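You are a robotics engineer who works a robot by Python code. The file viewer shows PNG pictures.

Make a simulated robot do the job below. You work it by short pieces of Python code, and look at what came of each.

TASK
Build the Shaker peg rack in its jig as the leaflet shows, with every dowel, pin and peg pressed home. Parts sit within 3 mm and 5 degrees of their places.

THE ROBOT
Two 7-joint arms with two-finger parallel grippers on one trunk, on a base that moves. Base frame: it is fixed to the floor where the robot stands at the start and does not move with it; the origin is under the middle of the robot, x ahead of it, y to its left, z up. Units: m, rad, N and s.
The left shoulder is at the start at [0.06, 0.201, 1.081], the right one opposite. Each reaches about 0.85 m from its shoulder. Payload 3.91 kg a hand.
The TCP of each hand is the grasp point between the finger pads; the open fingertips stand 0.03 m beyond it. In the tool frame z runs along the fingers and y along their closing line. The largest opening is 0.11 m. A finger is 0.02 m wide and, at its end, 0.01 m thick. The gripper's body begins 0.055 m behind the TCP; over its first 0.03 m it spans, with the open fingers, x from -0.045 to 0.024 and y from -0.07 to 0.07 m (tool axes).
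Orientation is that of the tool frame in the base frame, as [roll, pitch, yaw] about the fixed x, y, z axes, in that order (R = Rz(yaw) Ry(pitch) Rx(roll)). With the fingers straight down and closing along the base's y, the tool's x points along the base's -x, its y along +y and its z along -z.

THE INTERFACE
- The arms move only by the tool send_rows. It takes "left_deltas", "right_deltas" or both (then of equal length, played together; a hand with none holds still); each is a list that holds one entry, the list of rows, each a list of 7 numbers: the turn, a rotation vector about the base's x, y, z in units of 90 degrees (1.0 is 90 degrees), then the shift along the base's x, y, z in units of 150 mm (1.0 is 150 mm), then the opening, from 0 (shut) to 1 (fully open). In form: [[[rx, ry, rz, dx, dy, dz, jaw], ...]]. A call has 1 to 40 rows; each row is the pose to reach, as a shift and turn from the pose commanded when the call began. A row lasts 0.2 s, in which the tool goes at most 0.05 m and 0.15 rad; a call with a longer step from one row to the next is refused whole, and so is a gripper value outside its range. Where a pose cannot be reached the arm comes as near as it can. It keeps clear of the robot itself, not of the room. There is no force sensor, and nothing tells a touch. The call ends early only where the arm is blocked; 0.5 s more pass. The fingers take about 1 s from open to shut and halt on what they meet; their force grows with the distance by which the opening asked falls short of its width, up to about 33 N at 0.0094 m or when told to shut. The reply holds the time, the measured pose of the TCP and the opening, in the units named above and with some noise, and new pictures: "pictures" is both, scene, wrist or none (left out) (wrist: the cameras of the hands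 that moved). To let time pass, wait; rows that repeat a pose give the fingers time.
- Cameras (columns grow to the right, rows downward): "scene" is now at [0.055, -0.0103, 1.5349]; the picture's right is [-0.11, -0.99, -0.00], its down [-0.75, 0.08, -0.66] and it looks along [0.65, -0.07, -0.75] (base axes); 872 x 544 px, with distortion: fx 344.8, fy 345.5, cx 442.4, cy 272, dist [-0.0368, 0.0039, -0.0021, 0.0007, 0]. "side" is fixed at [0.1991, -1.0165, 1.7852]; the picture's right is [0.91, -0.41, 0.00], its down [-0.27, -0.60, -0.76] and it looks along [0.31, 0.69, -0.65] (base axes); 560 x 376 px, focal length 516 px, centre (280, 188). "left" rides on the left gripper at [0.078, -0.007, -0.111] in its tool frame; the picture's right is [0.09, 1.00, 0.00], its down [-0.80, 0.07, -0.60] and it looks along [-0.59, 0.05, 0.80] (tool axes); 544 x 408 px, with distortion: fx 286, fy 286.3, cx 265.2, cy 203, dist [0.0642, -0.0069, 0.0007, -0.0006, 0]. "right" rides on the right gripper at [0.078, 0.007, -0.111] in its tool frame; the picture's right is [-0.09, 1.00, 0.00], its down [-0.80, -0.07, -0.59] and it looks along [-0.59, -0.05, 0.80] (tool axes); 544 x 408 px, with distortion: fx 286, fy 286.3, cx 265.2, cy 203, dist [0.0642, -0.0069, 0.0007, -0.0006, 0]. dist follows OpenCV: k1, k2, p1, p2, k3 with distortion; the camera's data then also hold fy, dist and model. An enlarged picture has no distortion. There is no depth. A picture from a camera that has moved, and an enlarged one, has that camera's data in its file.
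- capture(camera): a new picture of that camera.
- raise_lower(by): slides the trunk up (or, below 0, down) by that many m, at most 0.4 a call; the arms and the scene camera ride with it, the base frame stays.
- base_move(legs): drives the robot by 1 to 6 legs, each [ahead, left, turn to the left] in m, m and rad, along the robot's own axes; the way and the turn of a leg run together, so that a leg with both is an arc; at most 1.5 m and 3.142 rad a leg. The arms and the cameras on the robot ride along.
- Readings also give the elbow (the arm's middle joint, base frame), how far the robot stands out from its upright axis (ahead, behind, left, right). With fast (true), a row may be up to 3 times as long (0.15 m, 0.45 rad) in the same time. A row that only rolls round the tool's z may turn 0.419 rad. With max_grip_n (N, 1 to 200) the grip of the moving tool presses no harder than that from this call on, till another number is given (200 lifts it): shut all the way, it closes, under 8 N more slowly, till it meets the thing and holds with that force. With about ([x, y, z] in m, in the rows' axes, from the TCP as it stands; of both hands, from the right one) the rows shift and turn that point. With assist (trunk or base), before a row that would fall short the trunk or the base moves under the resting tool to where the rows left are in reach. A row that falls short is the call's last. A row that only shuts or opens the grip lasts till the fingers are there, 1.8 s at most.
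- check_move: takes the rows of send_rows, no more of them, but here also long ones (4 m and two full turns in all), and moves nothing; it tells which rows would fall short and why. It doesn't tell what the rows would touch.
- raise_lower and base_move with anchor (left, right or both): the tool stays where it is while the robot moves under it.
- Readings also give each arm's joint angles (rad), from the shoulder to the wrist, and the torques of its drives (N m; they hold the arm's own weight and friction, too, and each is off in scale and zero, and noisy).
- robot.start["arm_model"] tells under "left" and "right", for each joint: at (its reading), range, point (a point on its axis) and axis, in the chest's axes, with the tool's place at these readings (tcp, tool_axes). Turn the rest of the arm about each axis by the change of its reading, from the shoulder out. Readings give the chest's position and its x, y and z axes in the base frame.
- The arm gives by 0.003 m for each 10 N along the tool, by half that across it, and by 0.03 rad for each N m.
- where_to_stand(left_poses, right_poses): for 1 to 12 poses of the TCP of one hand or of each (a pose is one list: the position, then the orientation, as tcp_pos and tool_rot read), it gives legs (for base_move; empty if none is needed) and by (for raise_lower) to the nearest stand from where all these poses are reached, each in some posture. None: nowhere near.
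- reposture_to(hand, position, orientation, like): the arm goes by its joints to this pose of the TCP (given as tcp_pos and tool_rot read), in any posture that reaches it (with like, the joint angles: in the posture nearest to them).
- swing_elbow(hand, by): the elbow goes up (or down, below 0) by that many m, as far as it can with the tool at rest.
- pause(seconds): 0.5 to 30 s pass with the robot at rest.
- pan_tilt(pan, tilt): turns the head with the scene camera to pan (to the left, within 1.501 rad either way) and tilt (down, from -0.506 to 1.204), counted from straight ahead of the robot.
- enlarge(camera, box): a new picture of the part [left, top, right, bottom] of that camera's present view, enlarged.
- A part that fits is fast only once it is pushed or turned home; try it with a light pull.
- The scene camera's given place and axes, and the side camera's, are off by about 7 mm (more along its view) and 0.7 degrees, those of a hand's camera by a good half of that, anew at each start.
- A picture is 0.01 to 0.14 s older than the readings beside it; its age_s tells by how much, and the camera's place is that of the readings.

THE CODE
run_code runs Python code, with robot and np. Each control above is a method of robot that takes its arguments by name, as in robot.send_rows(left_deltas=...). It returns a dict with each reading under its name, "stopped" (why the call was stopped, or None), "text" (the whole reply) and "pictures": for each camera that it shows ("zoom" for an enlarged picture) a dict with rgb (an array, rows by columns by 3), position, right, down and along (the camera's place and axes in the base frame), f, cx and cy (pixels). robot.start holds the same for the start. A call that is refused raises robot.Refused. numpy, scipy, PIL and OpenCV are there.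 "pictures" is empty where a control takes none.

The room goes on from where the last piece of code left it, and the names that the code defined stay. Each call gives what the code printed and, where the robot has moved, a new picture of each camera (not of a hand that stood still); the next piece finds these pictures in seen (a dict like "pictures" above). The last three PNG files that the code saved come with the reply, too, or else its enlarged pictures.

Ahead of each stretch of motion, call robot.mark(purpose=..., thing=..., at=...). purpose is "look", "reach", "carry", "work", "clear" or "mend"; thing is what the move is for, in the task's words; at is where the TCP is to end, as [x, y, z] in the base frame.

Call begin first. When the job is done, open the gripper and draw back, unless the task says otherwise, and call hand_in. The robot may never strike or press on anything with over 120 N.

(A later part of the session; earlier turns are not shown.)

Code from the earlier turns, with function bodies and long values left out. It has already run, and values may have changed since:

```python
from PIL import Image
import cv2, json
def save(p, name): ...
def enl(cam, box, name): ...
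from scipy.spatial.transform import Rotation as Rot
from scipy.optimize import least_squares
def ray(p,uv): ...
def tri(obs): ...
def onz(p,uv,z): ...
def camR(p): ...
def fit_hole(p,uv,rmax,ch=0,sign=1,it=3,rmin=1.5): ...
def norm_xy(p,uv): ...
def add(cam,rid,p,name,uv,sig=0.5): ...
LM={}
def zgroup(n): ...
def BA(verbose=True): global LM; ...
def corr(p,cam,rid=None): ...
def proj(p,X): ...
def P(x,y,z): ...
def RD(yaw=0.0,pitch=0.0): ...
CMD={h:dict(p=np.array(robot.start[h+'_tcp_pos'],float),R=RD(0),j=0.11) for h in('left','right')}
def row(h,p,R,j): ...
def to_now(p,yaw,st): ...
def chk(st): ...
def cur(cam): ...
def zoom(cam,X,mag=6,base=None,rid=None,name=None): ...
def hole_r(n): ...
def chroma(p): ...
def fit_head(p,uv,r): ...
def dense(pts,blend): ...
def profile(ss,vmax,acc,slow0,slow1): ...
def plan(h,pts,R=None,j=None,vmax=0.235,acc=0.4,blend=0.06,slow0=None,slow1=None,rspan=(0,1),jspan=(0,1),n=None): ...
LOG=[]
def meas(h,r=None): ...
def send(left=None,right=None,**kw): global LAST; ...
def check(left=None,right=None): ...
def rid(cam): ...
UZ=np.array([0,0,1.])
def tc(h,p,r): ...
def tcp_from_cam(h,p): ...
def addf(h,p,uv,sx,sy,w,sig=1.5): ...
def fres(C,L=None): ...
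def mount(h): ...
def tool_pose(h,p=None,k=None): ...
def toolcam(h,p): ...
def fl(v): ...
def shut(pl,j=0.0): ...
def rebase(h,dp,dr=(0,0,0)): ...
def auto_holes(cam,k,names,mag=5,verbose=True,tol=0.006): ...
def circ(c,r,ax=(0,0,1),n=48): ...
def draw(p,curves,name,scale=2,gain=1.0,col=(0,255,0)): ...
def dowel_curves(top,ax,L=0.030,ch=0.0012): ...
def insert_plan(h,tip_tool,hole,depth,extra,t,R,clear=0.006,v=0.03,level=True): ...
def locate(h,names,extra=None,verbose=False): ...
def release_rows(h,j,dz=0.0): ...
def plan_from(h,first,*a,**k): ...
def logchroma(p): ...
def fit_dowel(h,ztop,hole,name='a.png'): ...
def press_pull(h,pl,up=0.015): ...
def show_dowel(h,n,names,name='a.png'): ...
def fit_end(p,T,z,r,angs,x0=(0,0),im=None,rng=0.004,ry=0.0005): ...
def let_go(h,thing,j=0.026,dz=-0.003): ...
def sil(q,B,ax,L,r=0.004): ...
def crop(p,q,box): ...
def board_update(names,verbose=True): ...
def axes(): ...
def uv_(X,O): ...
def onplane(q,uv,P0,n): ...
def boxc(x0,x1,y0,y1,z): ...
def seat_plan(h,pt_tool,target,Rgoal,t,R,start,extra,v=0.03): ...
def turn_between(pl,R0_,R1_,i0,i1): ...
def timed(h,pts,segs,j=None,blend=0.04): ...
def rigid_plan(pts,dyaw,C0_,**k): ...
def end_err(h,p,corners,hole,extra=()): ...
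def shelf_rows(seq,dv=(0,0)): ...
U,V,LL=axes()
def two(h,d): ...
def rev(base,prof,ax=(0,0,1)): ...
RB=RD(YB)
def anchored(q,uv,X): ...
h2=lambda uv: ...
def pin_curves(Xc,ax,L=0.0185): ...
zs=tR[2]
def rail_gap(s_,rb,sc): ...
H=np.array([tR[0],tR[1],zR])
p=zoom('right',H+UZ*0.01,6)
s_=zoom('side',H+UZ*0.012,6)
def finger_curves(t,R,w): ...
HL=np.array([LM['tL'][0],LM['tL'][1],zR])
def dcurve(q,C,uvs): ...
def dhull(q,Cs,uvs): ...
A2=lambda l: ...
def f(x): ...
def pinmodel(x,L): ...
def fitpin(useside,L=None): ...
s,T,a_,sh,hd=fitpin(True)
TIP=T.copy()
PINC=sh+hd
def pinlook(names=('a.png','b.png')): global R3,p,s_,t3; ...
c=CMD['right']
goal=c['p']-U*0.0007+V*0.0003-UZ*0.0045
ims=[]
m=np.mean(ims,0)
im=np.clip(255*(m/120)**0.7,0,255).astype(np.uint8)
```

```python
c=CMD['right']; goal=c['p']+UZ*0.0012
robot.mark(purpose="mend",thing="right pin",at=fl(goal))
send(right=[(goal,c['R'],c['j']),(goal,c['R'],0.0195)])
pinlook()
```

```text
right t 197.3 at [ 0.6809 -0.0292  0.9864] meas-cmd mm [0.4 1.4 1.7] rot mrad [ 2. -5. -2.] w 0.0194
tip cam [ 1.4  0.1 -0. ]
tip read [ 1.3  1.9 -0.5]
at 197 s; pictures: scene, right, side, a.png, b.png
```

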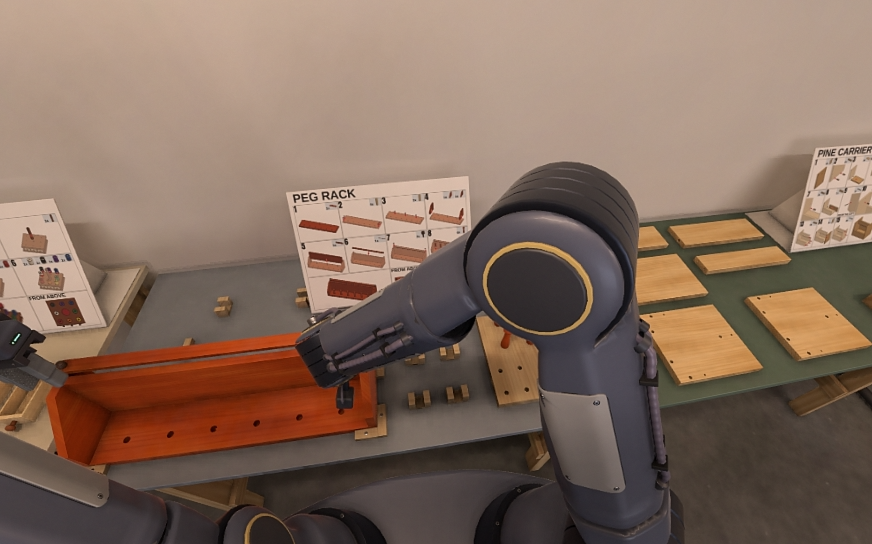

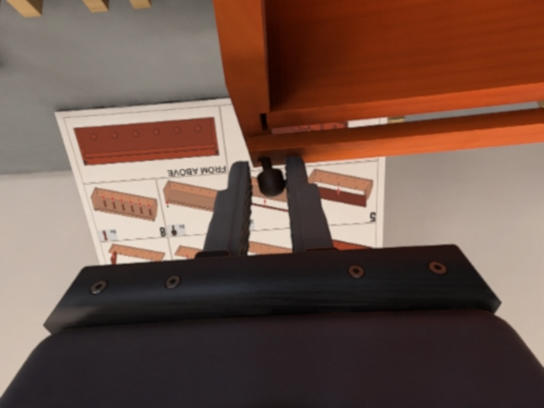

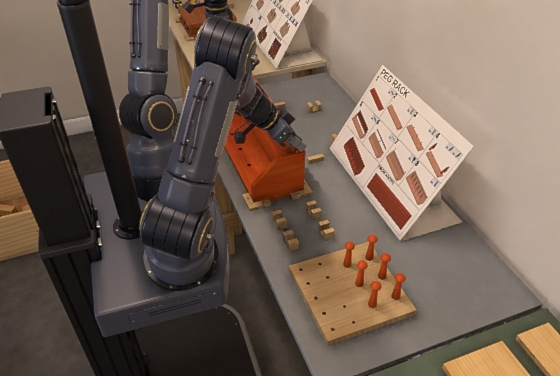

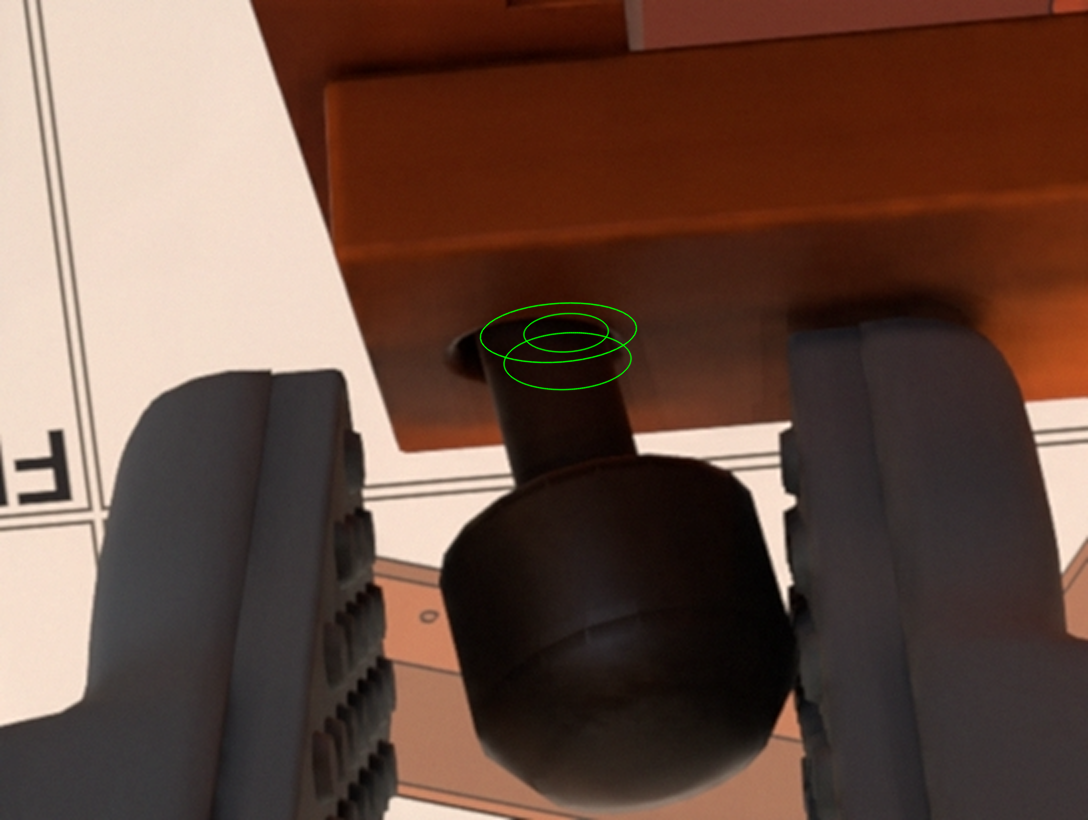

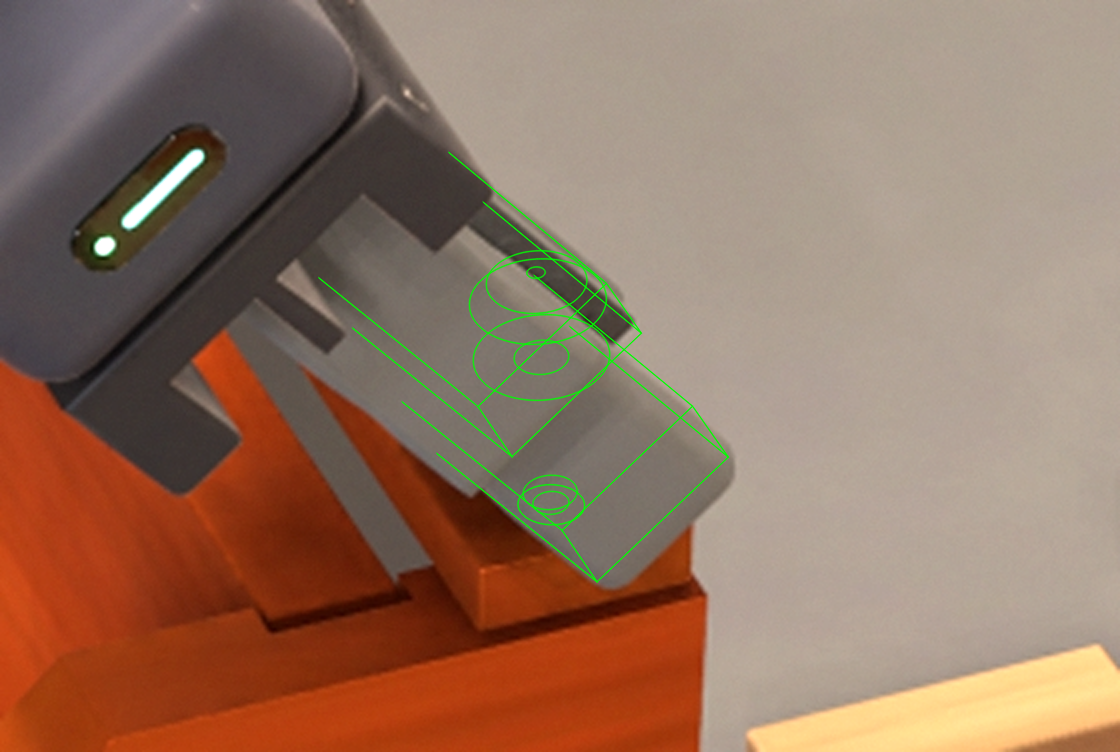

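```python
a=zoom('side',LM['dR2']+UZ*0.06,4.5); draw(a,[],'a.png',2,1.4)
b=zoom('right',H-V*0.03-UZ*0.02,2.2); draw(b,[],'b.png',2,1.8)
c_=zoom('scene',HL-UZ*0.03-V*0.03,8); draw(c_,[],'c.png',1,1.4)
print([ (r['t'],np.round(r['right_joint torques'],2).tolist()) for r in LOG[-3:]])
board_update(['p1','p2','p3','p4','p5'])
```

```text
[(195.7, [-3.12, -12.78, 0.54, -4.95, -0.52, 0.24, 0.12]), (196.4, [-2.77, -10.59, 0.14, -4.33, -0.23, 0.05, 0.14]), (197.3, [-2.61, -11.5, 0.59, -3.89, -0.25, 0.2, 0.1])]
board from ['p1', 'p2', 'p3', 'p4', 'p5'] shift mm [-1.   -0.35] turn mrad -0.05
at 197 s; pictures: a.png, b.png, c.png
```

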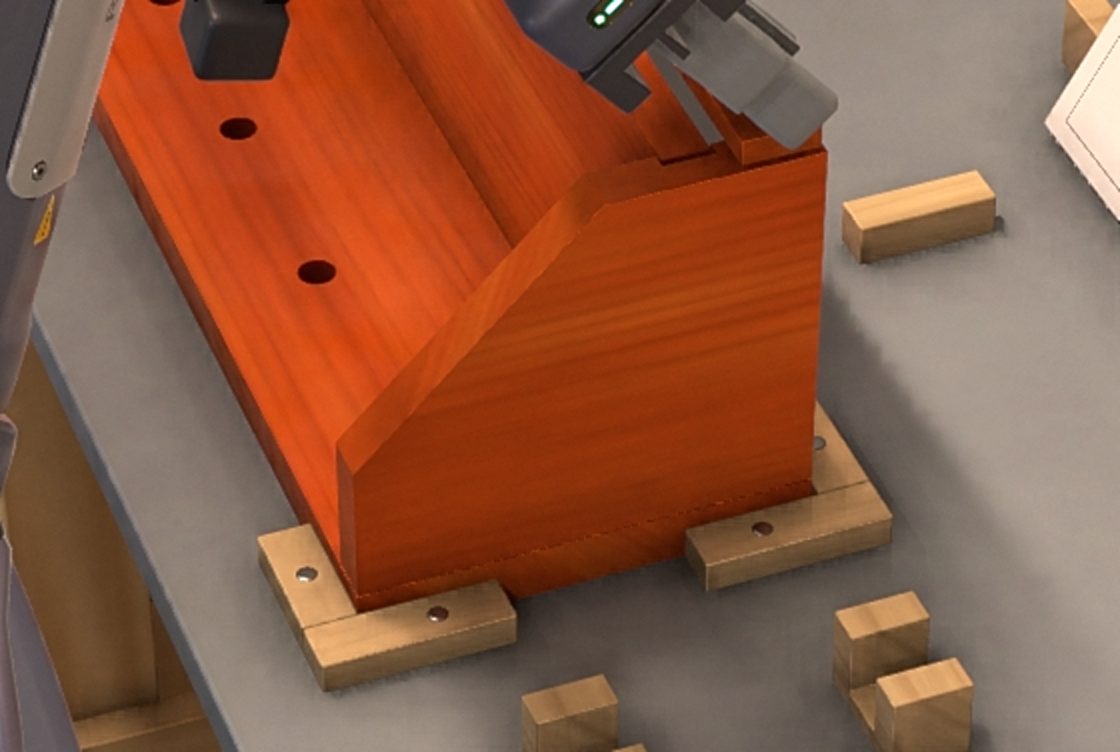

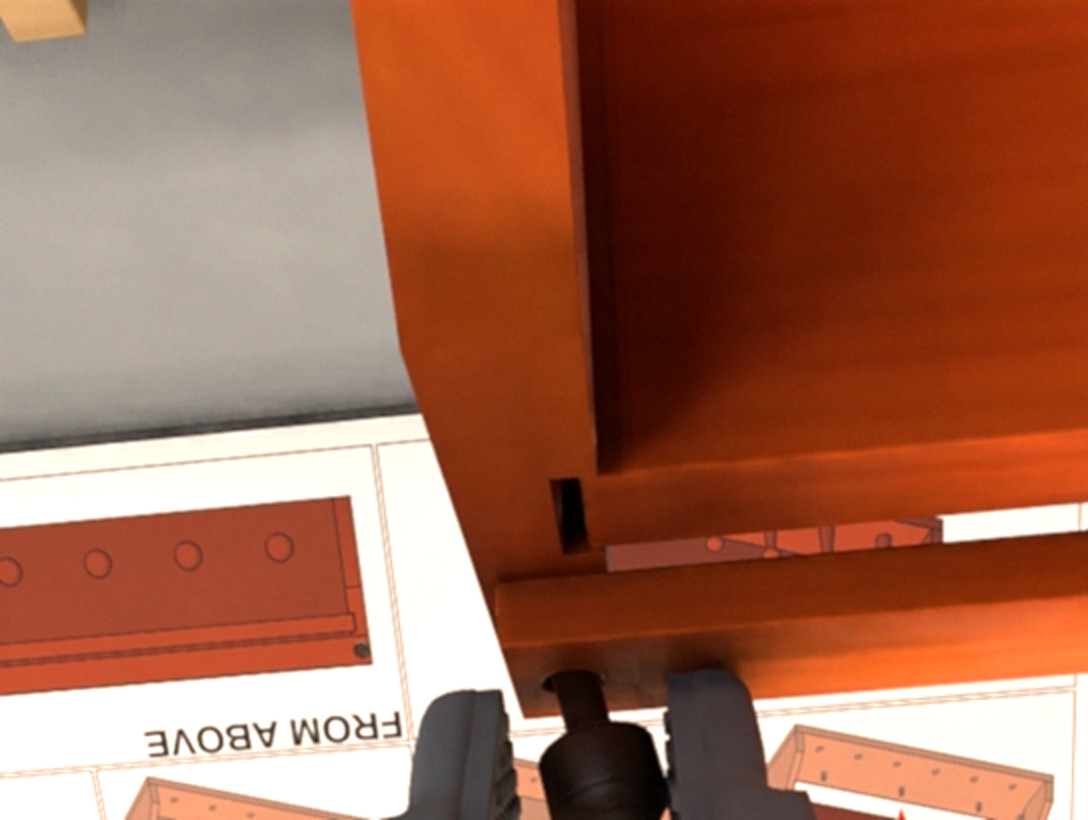

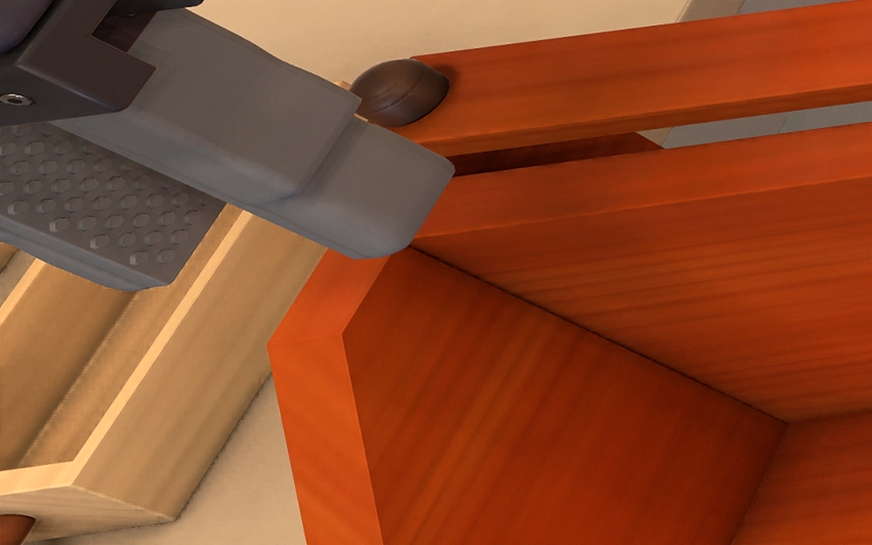

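```python
qp=anchored(corr(p,'right'),h2((534,350)),H+U*0.0003)
p_t=A2([(480,340),(514,485),(615,350),(636,452)])
p_0=A2([(442,570),(465,525),(520,487),(570,467),(640,454),(700,459),(735,477),(750,495)])
p_1=A2([(480,695),(530,650),(590,625),(650,607),(720,607),(770,625)])
p_s=A2([(442,585),(478,740),(520,785),(600,808),(690,793),(765,745),(793,675),(790,615)])
def pinw(x,L=0.0203):
    a=np.array(-UZ+U*x[3]+V*x[4]); a/=np.linalg.norm(a); P0=H+U*x[0]/1000+V*x[1]/1000; B=P0-a*x[2]/1000; T=B+a*L
    return T,a,B,[circ(T,0.002,a,200),circ(T-a*0.0015,0.003,a,200),circ(B,0.003,a,200)],[circ(B,0.0075,a,200),circ(B-a*0.0078,0.0075,a,200),circ(B-a*0.0105,0.0055,a,200),circ(B-a*0.0118,0.001,a,200)]
def f(x):
    T,a,B,sh,hd=pinw(x); return np.r_[dhull(qp,sh,p_t),dcurve(qp,hd[0],p_0),dcurve(qp,hd[1],p_1),dhull(qp,hd,p_s),x[1]/0.5]
s=least_squares(f,[1,0.1,10,-0.2,0.05],diff_step=1e-4); T,a,B,sh,hd=pinw(s.x); print(s.x.round(3),s.cost,'tip',uv_(T,H).round(1),'head underside',uv_(B,H).round(1),'head mid',uv_(B-a*0.005,H).round(1))
draw(p,[(qp,x) for x in sh+hd],'a.png',2,2.0)
PINB,PINA=B,a
```

```text
[ 0.94  -0.022 11.511 -0.17   0.23 ] 17.498655248282734 tip [-0.5  1.9 -8.4] head underside [ 2.8 -2.6 11.1] head mid [ 3.6 -3.7 15.9]
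at 197 s; pictures: a.png
```

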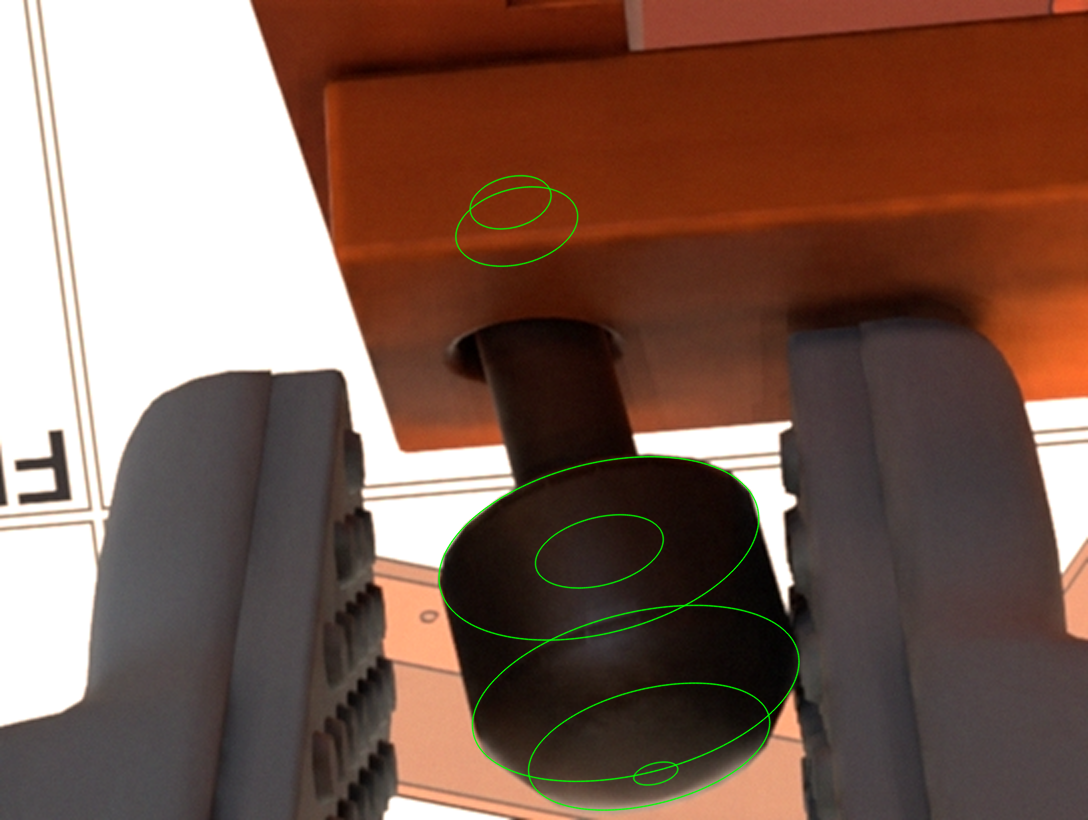

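```python
c=CMD['right']
# rows: the point between the fingertips rises, while the pitch starts to come out
Pt=np.array([0,0,0.022])
def pivot_rows(h,Pt,pts,Rg_,j,n,rspan=(0,1),jspan=(0,1),blend=0.01):
    c=CMD[h]; P_,ss=dense([c['p']+c['R'].apply(Pt)]+list(pts),blend); rv=(Rg_*c['R'].inv()).as_rotvec(); out=[]
    sm=lambda a:a*a*(3-2*a)
    for k in range(1,n+1):
        f=k/n; s=sm(f)*ss[-1]; P=np.array([np.interp(s,ss,P_[:,i]) for i in range(3)])
        R=Rot.from_rotvec(rv*sm(np.clip((f-rspan[0])/(rspan[1]-rspan[0]),0,1)))*c['R']
        out.append((P-R.apply(Pt),R,c['j']+(j-c['j'])*np.clip((f-jspan[0])/(jspan[1]-jspan[0]),0,1)))
    return out
P0=c['p']+c['R'].apply(Pt); print(uv_(P0,H))
Pg=H+U*0.001-V*0.004+UZ*0.034
pl=pivot_rows('right',Pt,[P0+UZ*0.010,Pg],RB,0.034,10,rspan=(0.15,1),jspan=(0.2,0.5))
for p_,R_,j_ in pl: print(uv_(p_,H).round(1),uv_(p_+R_.apply([0.01,0,0.03]),H).round(1),round(j_,4))
print(check(right=pl))
```

```text
[-0.179   2.1968 12.0236]
[ -0.2 -12.1  29.4] [-0.2 -0.2  0.1] 0.0195
[ -0.2 -12.   31.3] [-0.2 -0.4  1.9] 0.0195
[ -0.1 -11.4  34.5] [-0.1 -1.2  4.6] 0.0243
[ -0.  -10.3  38.8] [-0.  -2.8  8. ] 0.0292
[ 0.1 -8.9 43.3] [ 0.1 -5.  11.9] 0.034
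[ 0.3 -7.5 47.5] [ 0.3 -7.4 15.9] 0.034
[ 0.6 -6.1 51.1] [ 0.6 -9.9 19.7] 0.034
[ 0.8 -5.1 53.8] [  0.8 -12.1  22.9] 0.034
[ 0.9 -4.3 55.4] [  0.9 -13.5  25.2] 0.034
[ 1. -4. 56.] [  1. -14.  26.] 0.034
every row is in reach
at 197 s; pictures: scene, side
```

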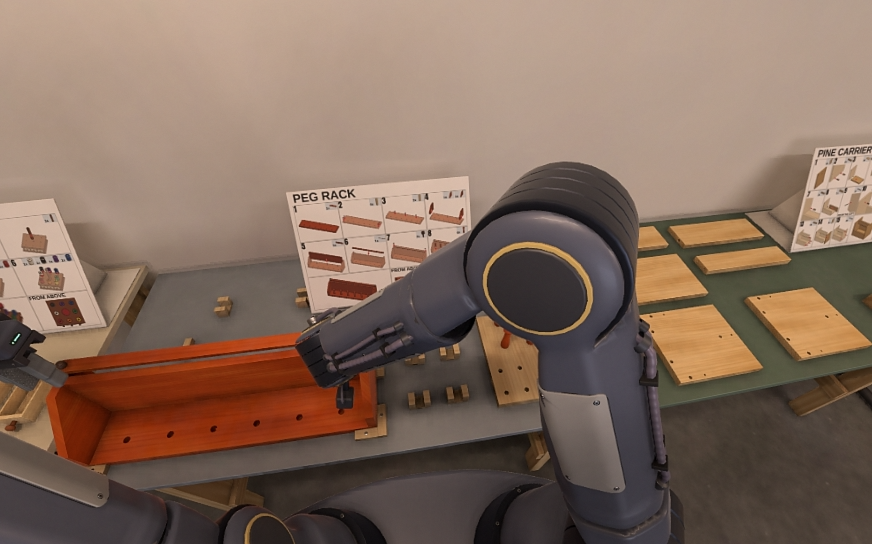

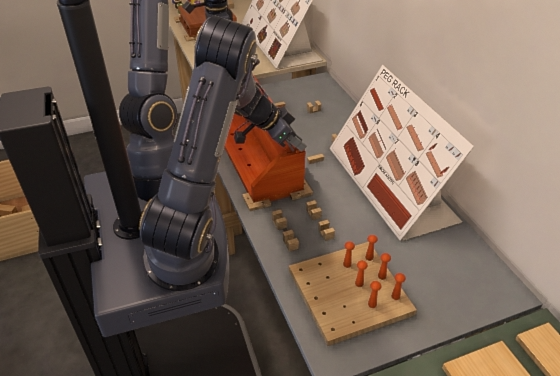

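```python
robot.mark(purpose="mend",thing="right pin",at=fl(pl[-1][0]))
send(right=pl)
p=zoom('right',H-V*0.012,3.5); s_=zoom('side',H+UZ*0.008-V*0.01,10); sc=zoom('scene',H,16)
t3,R3=tool_pose('right'); print(uv_(t3,H))
draw(p,[(corr(p,'right'),circ(H,0.0037))],'a.png',2,1.5); draw(s_,[(corr(s_,'side'),circ(H,0.0037))],'b.png',2,1.5); draw(sc,[(corr(sc,'scene'),circ(H,0.0037))],'c.png',1,1.5)
```

```text
right t 199.6 at [ 0.6895 -0.0287  1.0133] meas-cmd mm [0.8 1.2 1.4] rot mrad [-2.  0. -0.] w 0.0343
[ 2.113  -3.9816 56.9943]
at 200 s; pictures: scene, right, side, a.png, b.png, c.png
```

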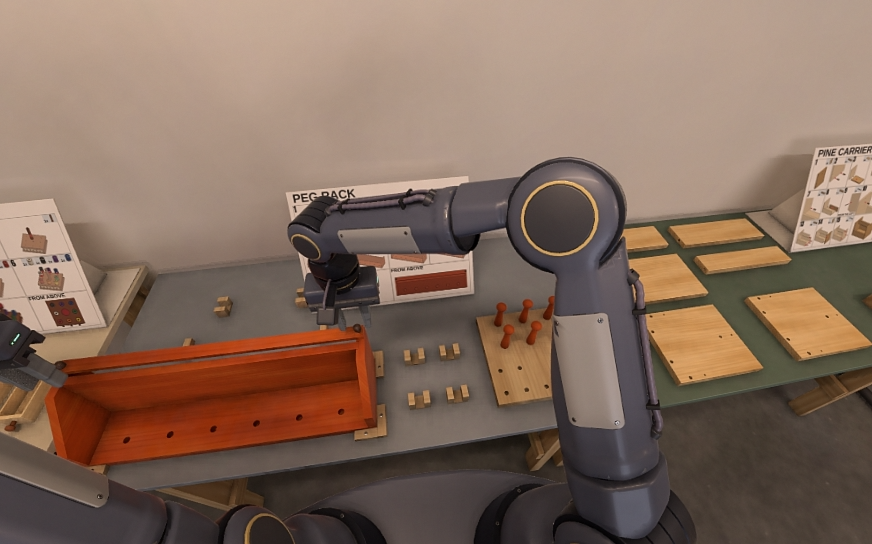

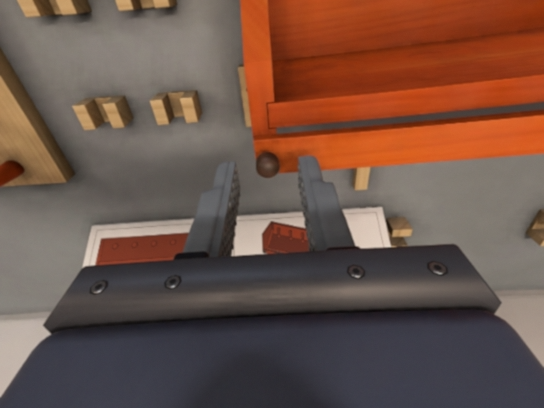

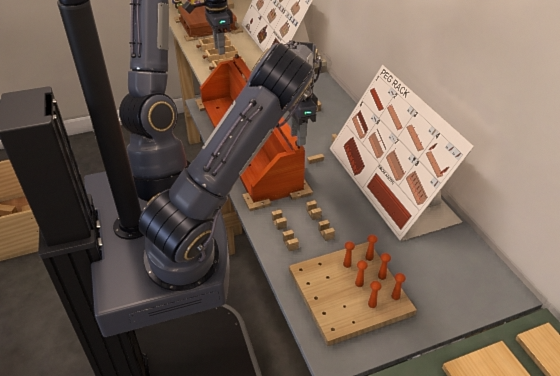

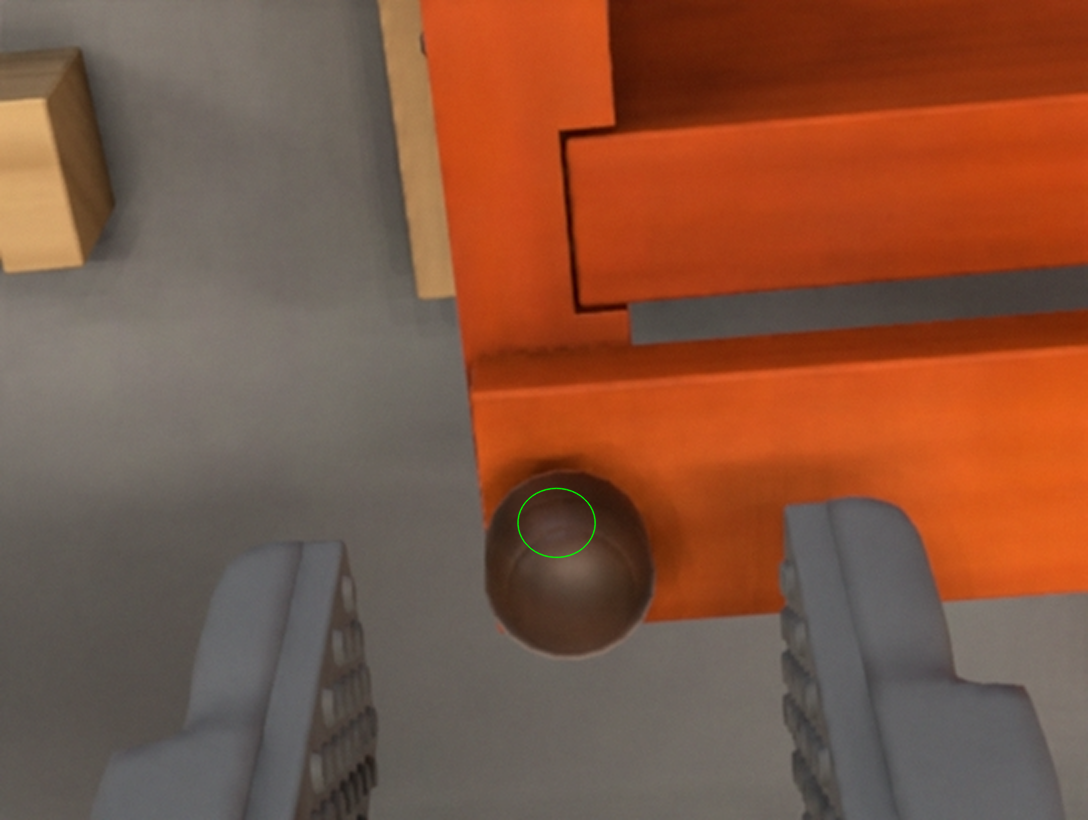

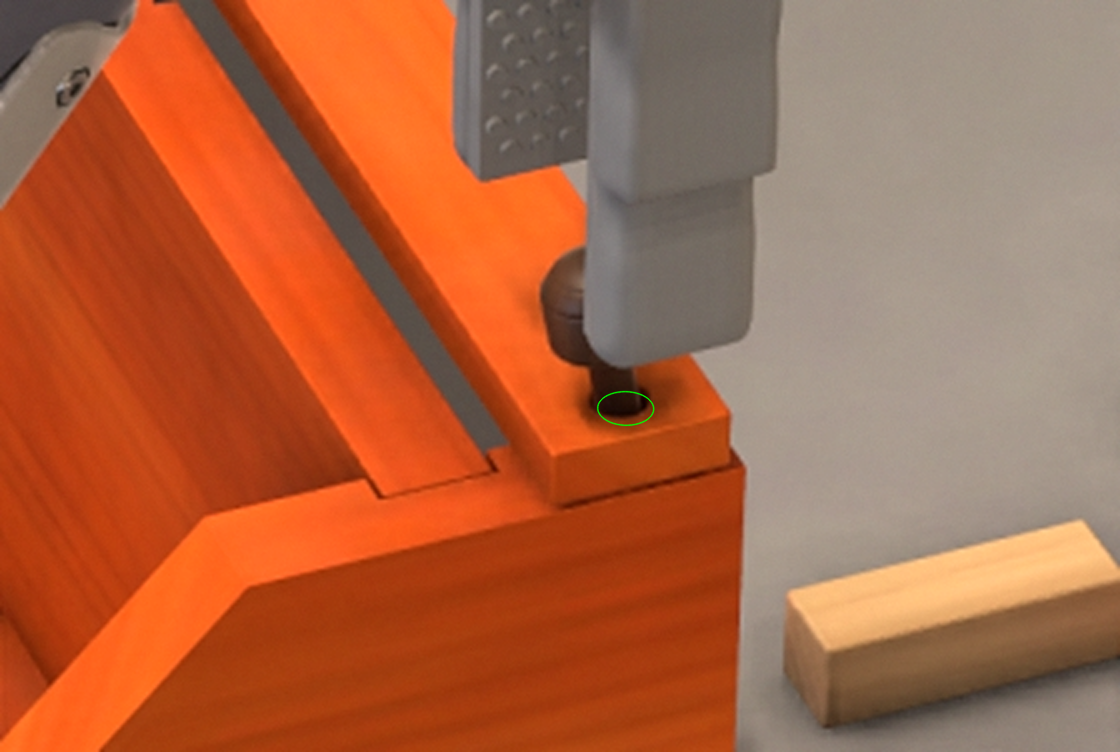

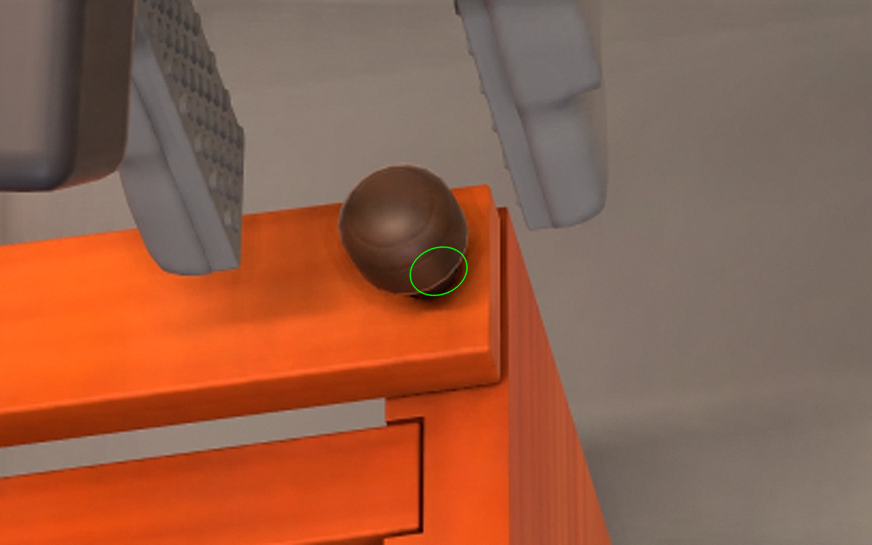

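```python
qh,qs,qc=corr(p,'right'),corr(s_,'side'),corr(sc,'scene')
g1,e1=tri([(qh,h2((560,131))),(qs,h2((381,498))),(qc,(423,533))]); g2,e2=tri([(qh,h2((576,313))),(qs,h2((497,471))),(qc,(423,418))])
print('groove',uv_(g1,H).round(1),uv_(g2,H).round(1),e1,e2)
G=g2.copy(); G[2]=zs
qh,qs,qc=anchored(qh,h2((576,313)),G),anchored(qs,h2((497,471)),G),anchored(qc,(423,418),G)
for nm,l in dict(rail_front=[(qh,h2((474,393))),(qs,h2((553,455))),(qc,(489,346))],rail_rear=[(qh,h2((500,630))),(qs,h2((729,411))),(qc,(490,186))],side_rear=[(qs,h2((745,466))),(qc,(508,209))]).items():
    X,e_=tri(l); print(nm,uv_(X,H).round(1),e_)
print('side outer face u: hand',uv_(onz(qh,h2((463,350)),zs),H).round(1),uv_(onz(qh,h2((432,100)),zs),H).round(1),'scene',uv_(onz(qc,(510,500),zs),H).round(1),'side',uv_(onz(qs,h2((400,549)),zs),H).round(1))
print('side inner face u: hand',uv_(onz(qh,h2((630,330)),zs),H).round(1),'scene',uv_(onz(qc,(386,410),zs),H).round(1))
hs=A2([(486,560),(490,525),(515,487),(545,472),(570,470),(605,482),(632,508),(650,550),(654,580),(645,615),(620,643),(575,658),(535,650),(503,625),(488,590)])
ss_=A2([(583,247),(560,258),(545,280),(541,300),(549,345),(560,358),(582,365)]); st=A2([(590,370),(596,405),(636,370),(641,400)])
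cs=np.array([(340,228),(348,195),(372,172),(405,166),(435,175),(457,200),(467,235),(462,262),(440,286),(410,295),(380,287),(355,262)],float)
def f(x):
    T,a,B,sh,hd=pinw(x); return np.r_[dhull(qh,hd,hs),dhull(qs,hd,ss_),dhull(qs,sh,st),dhull(qc,hd,cs)/2]
s=least_squares(f,[1,0.1,10,-0.05,0.2],diff_step=1e-4); T,a,B,sh,hd=pinw(s.x); print(s.x.round(3),s.cost,'tip',uv_(T,H).round(1),'head underside',uv_(B,H).round(1))
draw(p,[(qh,x) for x in sh+hd],'a.png',2,1.5); draw(s_,[(qs,x) for x in sh+hd],'b.png',2,1.5); draw(sc,[(qc,x) for x in sh+hd],'c.png',1,1.5)
PINB,PINA,PINT=B,a,T
# tool pose as the anchored hand camera gives it
mp,mR=mount('right'); R4=Rot.from_matrix(camR(qh))*mR.inv(); t4=qh['position']-R4.apply(mp); print('tcp',uv_(t4,H).round(1),'cmd',uv_(CMD['right']['p'],H).round(1))
```

```text
groove [  3.2 -33.9  -8.2] [  3.3 -17.1  -8.2] [0.0005, 0.0005, 0.0001] [0.0003, 0.0003, 0.0001]
rail_front [ -6.5 -13.3   0.8] [0.0004, 0.0, 0.0004]
rail_rear [-6.7 11.6  1.1] [0.0003, 0.0002, 0.0002]
side_rear [-7.8 13.8 -7.7] [0.0002, 0.0002]
side outer face u: hand [ -7.7 -14.3  -7.8] [ -7.7 -37.7  -7.8] scene [ -7.9 -30.9  -7.8] side [ -7.7 -35.3  -7.8]
side inner face u: hand [  8.3 -15.   -7.8] scene [  8.1 -15.1  -7.8]
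[ 0.327 -0.653 12.585 -0.071  0.187] 23.940269183887846 tip [-0.2  0.8 -7.6] head underside [ 1.2 -3.  12.3]
tcp [ 2.1 -3.5 57.2] cmd [ 1. -4. 56.]
at 200 s; pictures: a.png, b.png, c.png
```

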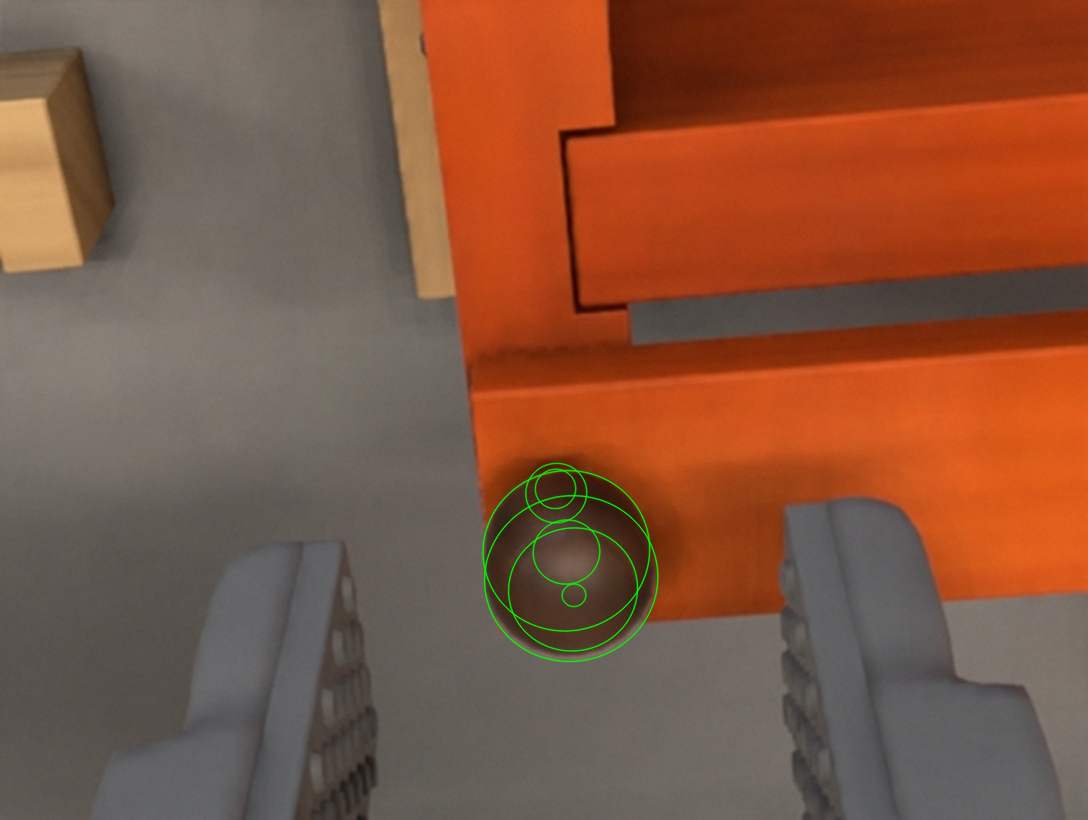

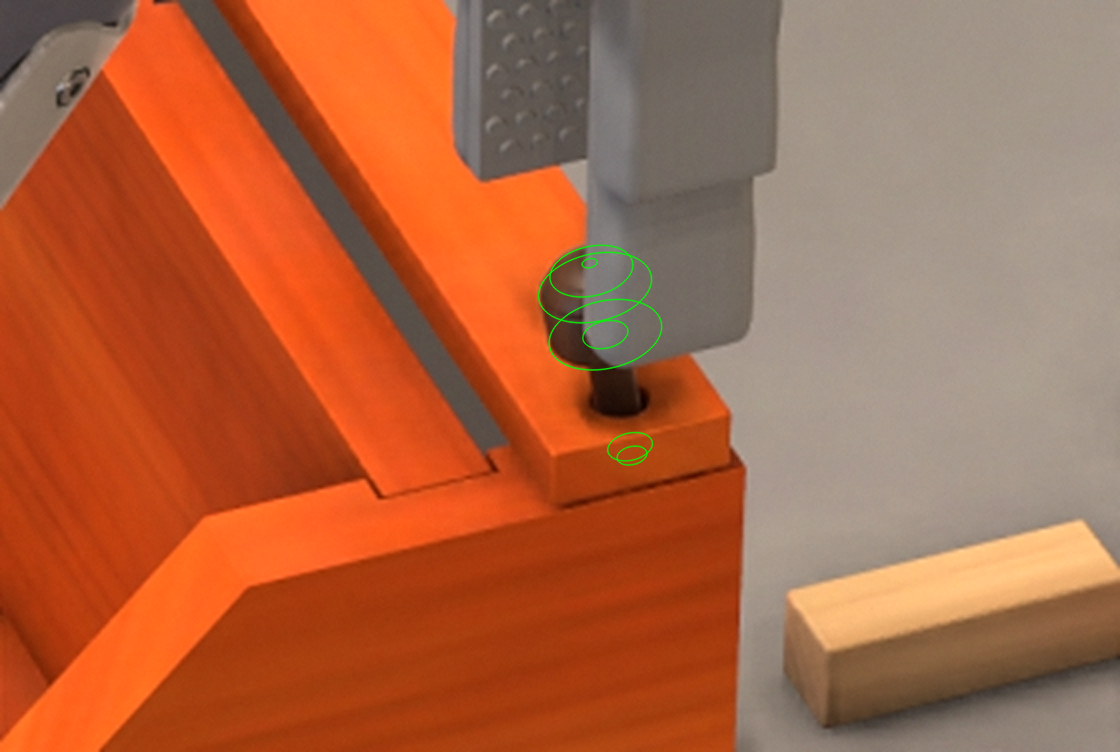

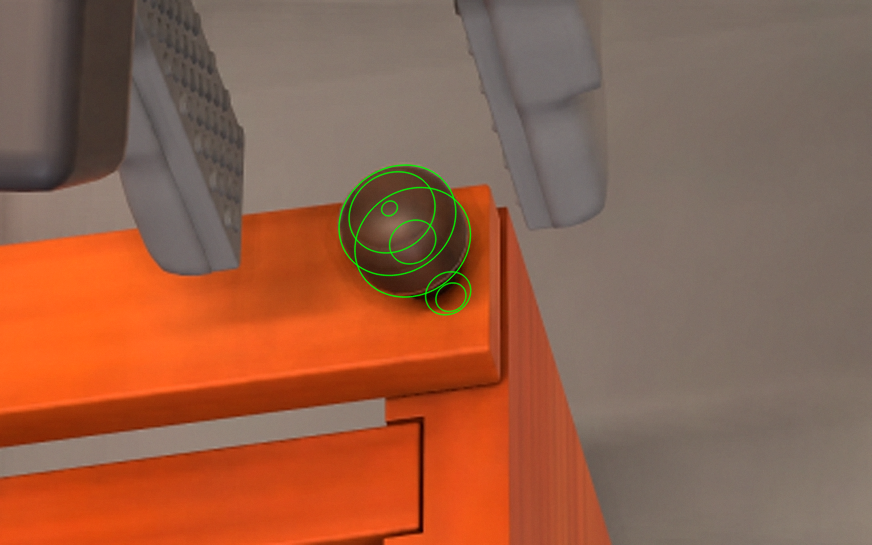

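```python
tilt=np.arctan(0.187); Rp=Rot.from_rotvec(-U*tilt)*RB; az=Rp.apply([0,0,1]); print(az@V,az@U)
off=U*0.0010+V*0.0005+UZ*0.0008
Bg=H+U*0.0007-V*0.003+UZ*0.0123
goal=Bg-az*0.0325-off
c=CMD['right']
pl=pivot_rows('right',Pt,[goal+Rp.apply(Pt)],Rp,0.026,5,rspan=(0,0.8))
for p_,R_,j_ in pl: print(uv_(p_+R_.apply([0.0,0,0.03]),H).round(1),round(j_,4))
robot.mark(purpose="mend",thing="right pin",at=fl(goal))
send(right=shut(pl))
def pinlook2():
    global p,s_,sc,t3,R3
    p=zoom('right',H-V*0.008,4.5); s_=zoom('side',H+UZ*0.008-V*0.01,10); sc=zoom('scene',H,16)
    t3,R3=tool_pose('right'); print('tcp',uv_(t3,H).round(1),'axis',(R3.apply([0,0,1])@np.c_[U,V]).round(3))
    draw(p,[],'a.png',2,1.7); draw(s_,[],'b.png',2,1.5); draw(sc,[],'c.png',1,1.7)
pinlook2()
```

```text
0.18381372479297808 1.2154818249188748e-16
[ 0.9 -3.9 24.7] 0.0324
[ 0.5 -3.8 21.7] 0.0308
[ 0.2 -3.7 18.2] 0.0292
[-0.2 -3.8 15.2] 0.0276
[-0.3 -4.  14. ] 0.026
right t 201.6 at [ 0.6838 -0.0297  1.0008] meas-cmd mm [0.7 1.2 1.5] rot mrad [ 0. -3. -1.] w 0.0138
tcp [ 0.3 -9.8 45.3] axis [-0.001  0.186]
at 202 s; pictures: scene, right, side, a.png, b.png, c.png
```

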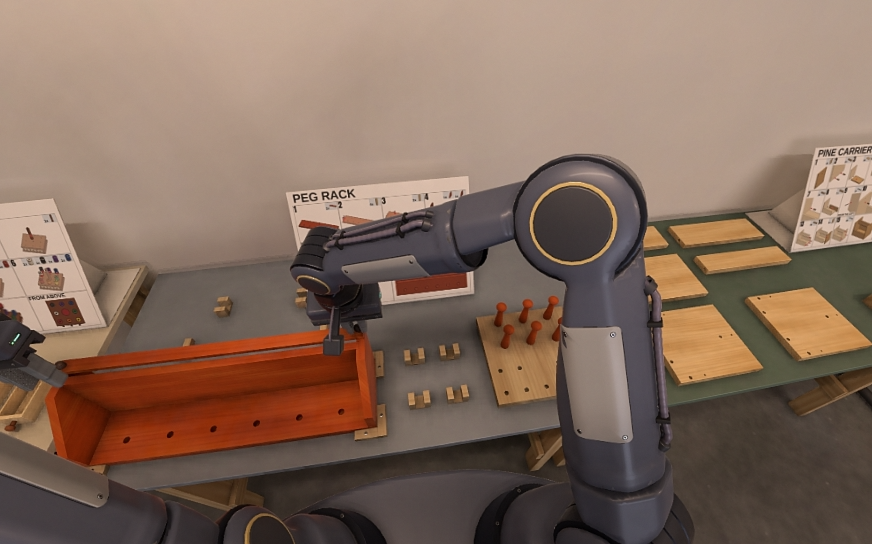

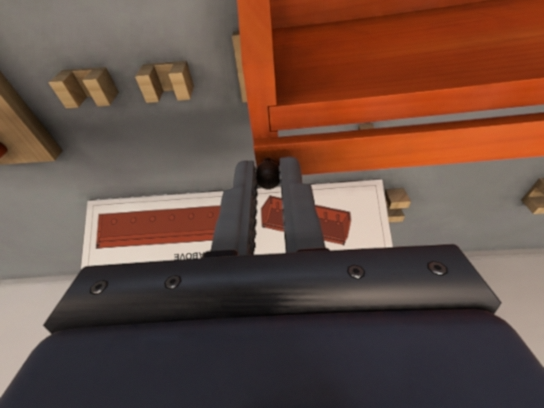

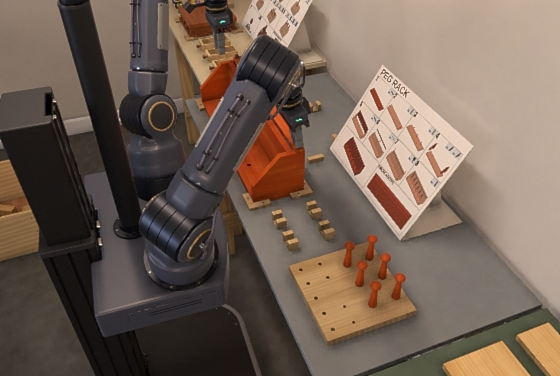

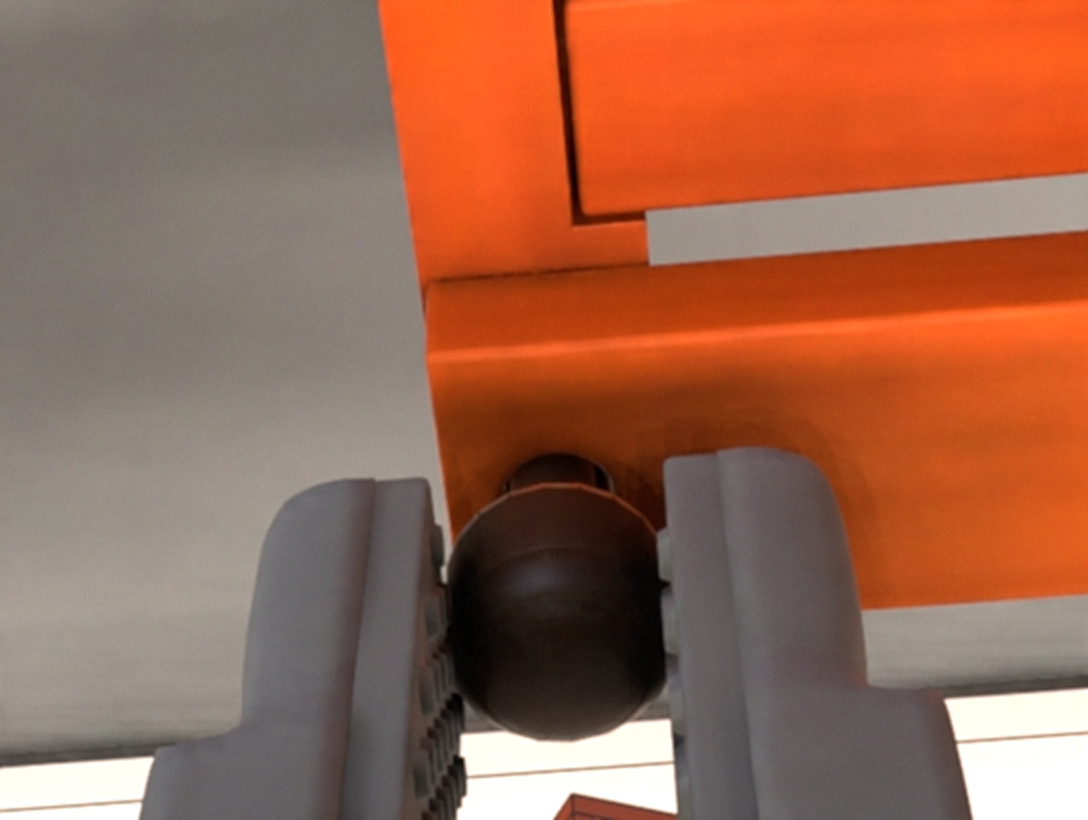

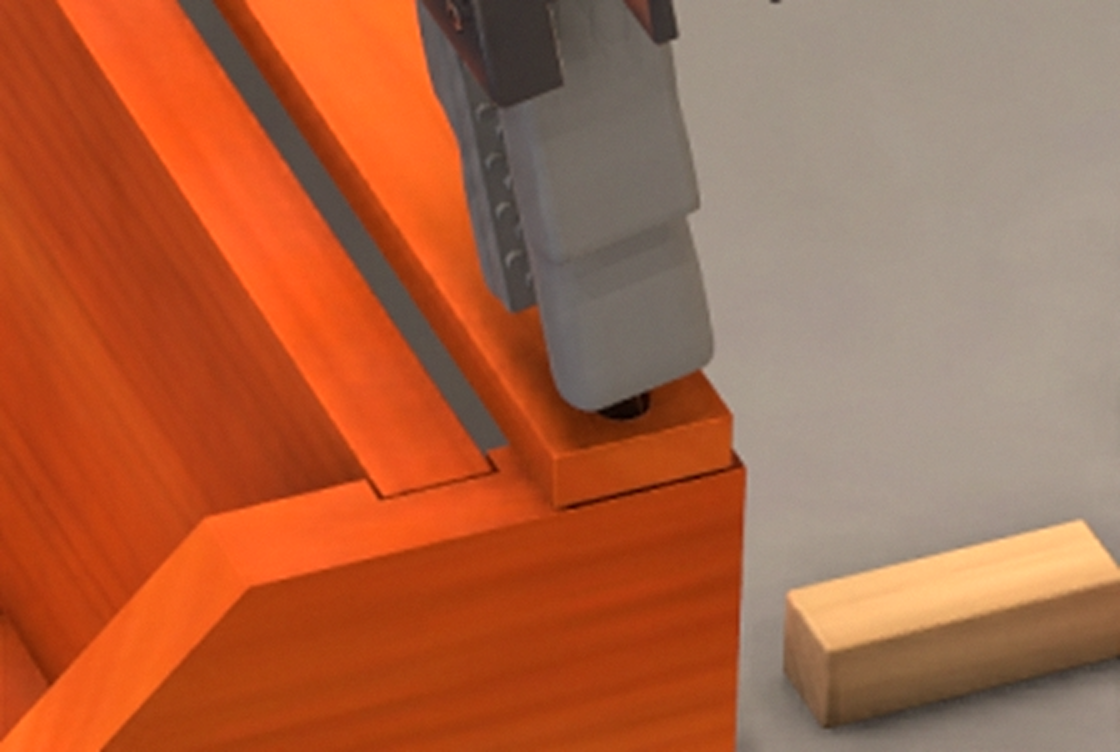

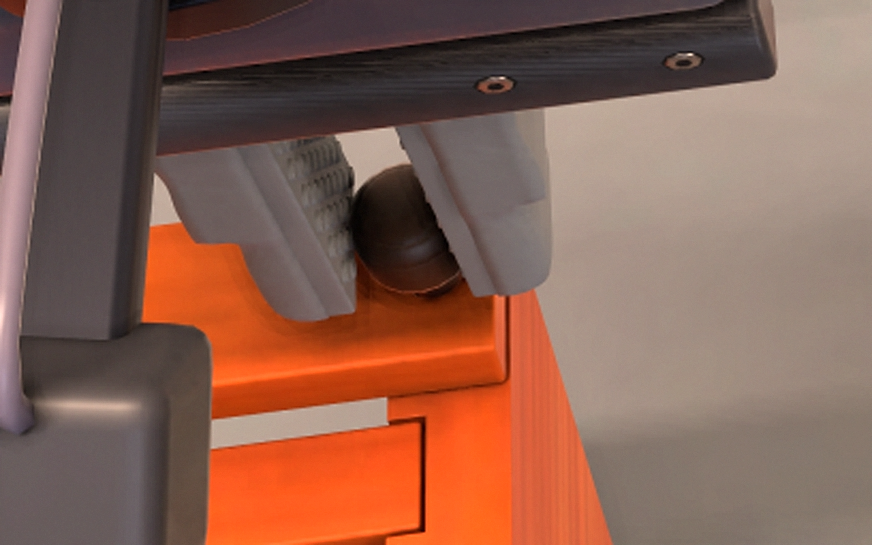

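```python
Ptip=np.array([0,0,0.0538]); c=CMD['right']; P0=c['p']+c['R'].apply(Ptip)
pl=pivot_rows('right',Ptip,[P0+UZ*0.0003+V*0.0001],RB,0.0,5)
robot.mark(purpose="mend",thing="right pin",at=fl(pl[-1][0]))
send(right=pl); pinlook2()
```

```text
right t 203.1 at [ 0.693  -0.0312  1.0012] meas-cmd mm [-0.1  0.2  0.6] rot mrad [ 1. -2.  1.] w 0.0138
tcp [ 0.1 -1.8 45.7] axis [-0.     0.002]
at 203 s; pictures: scene, right, side, a.png, b.png, c.png
```

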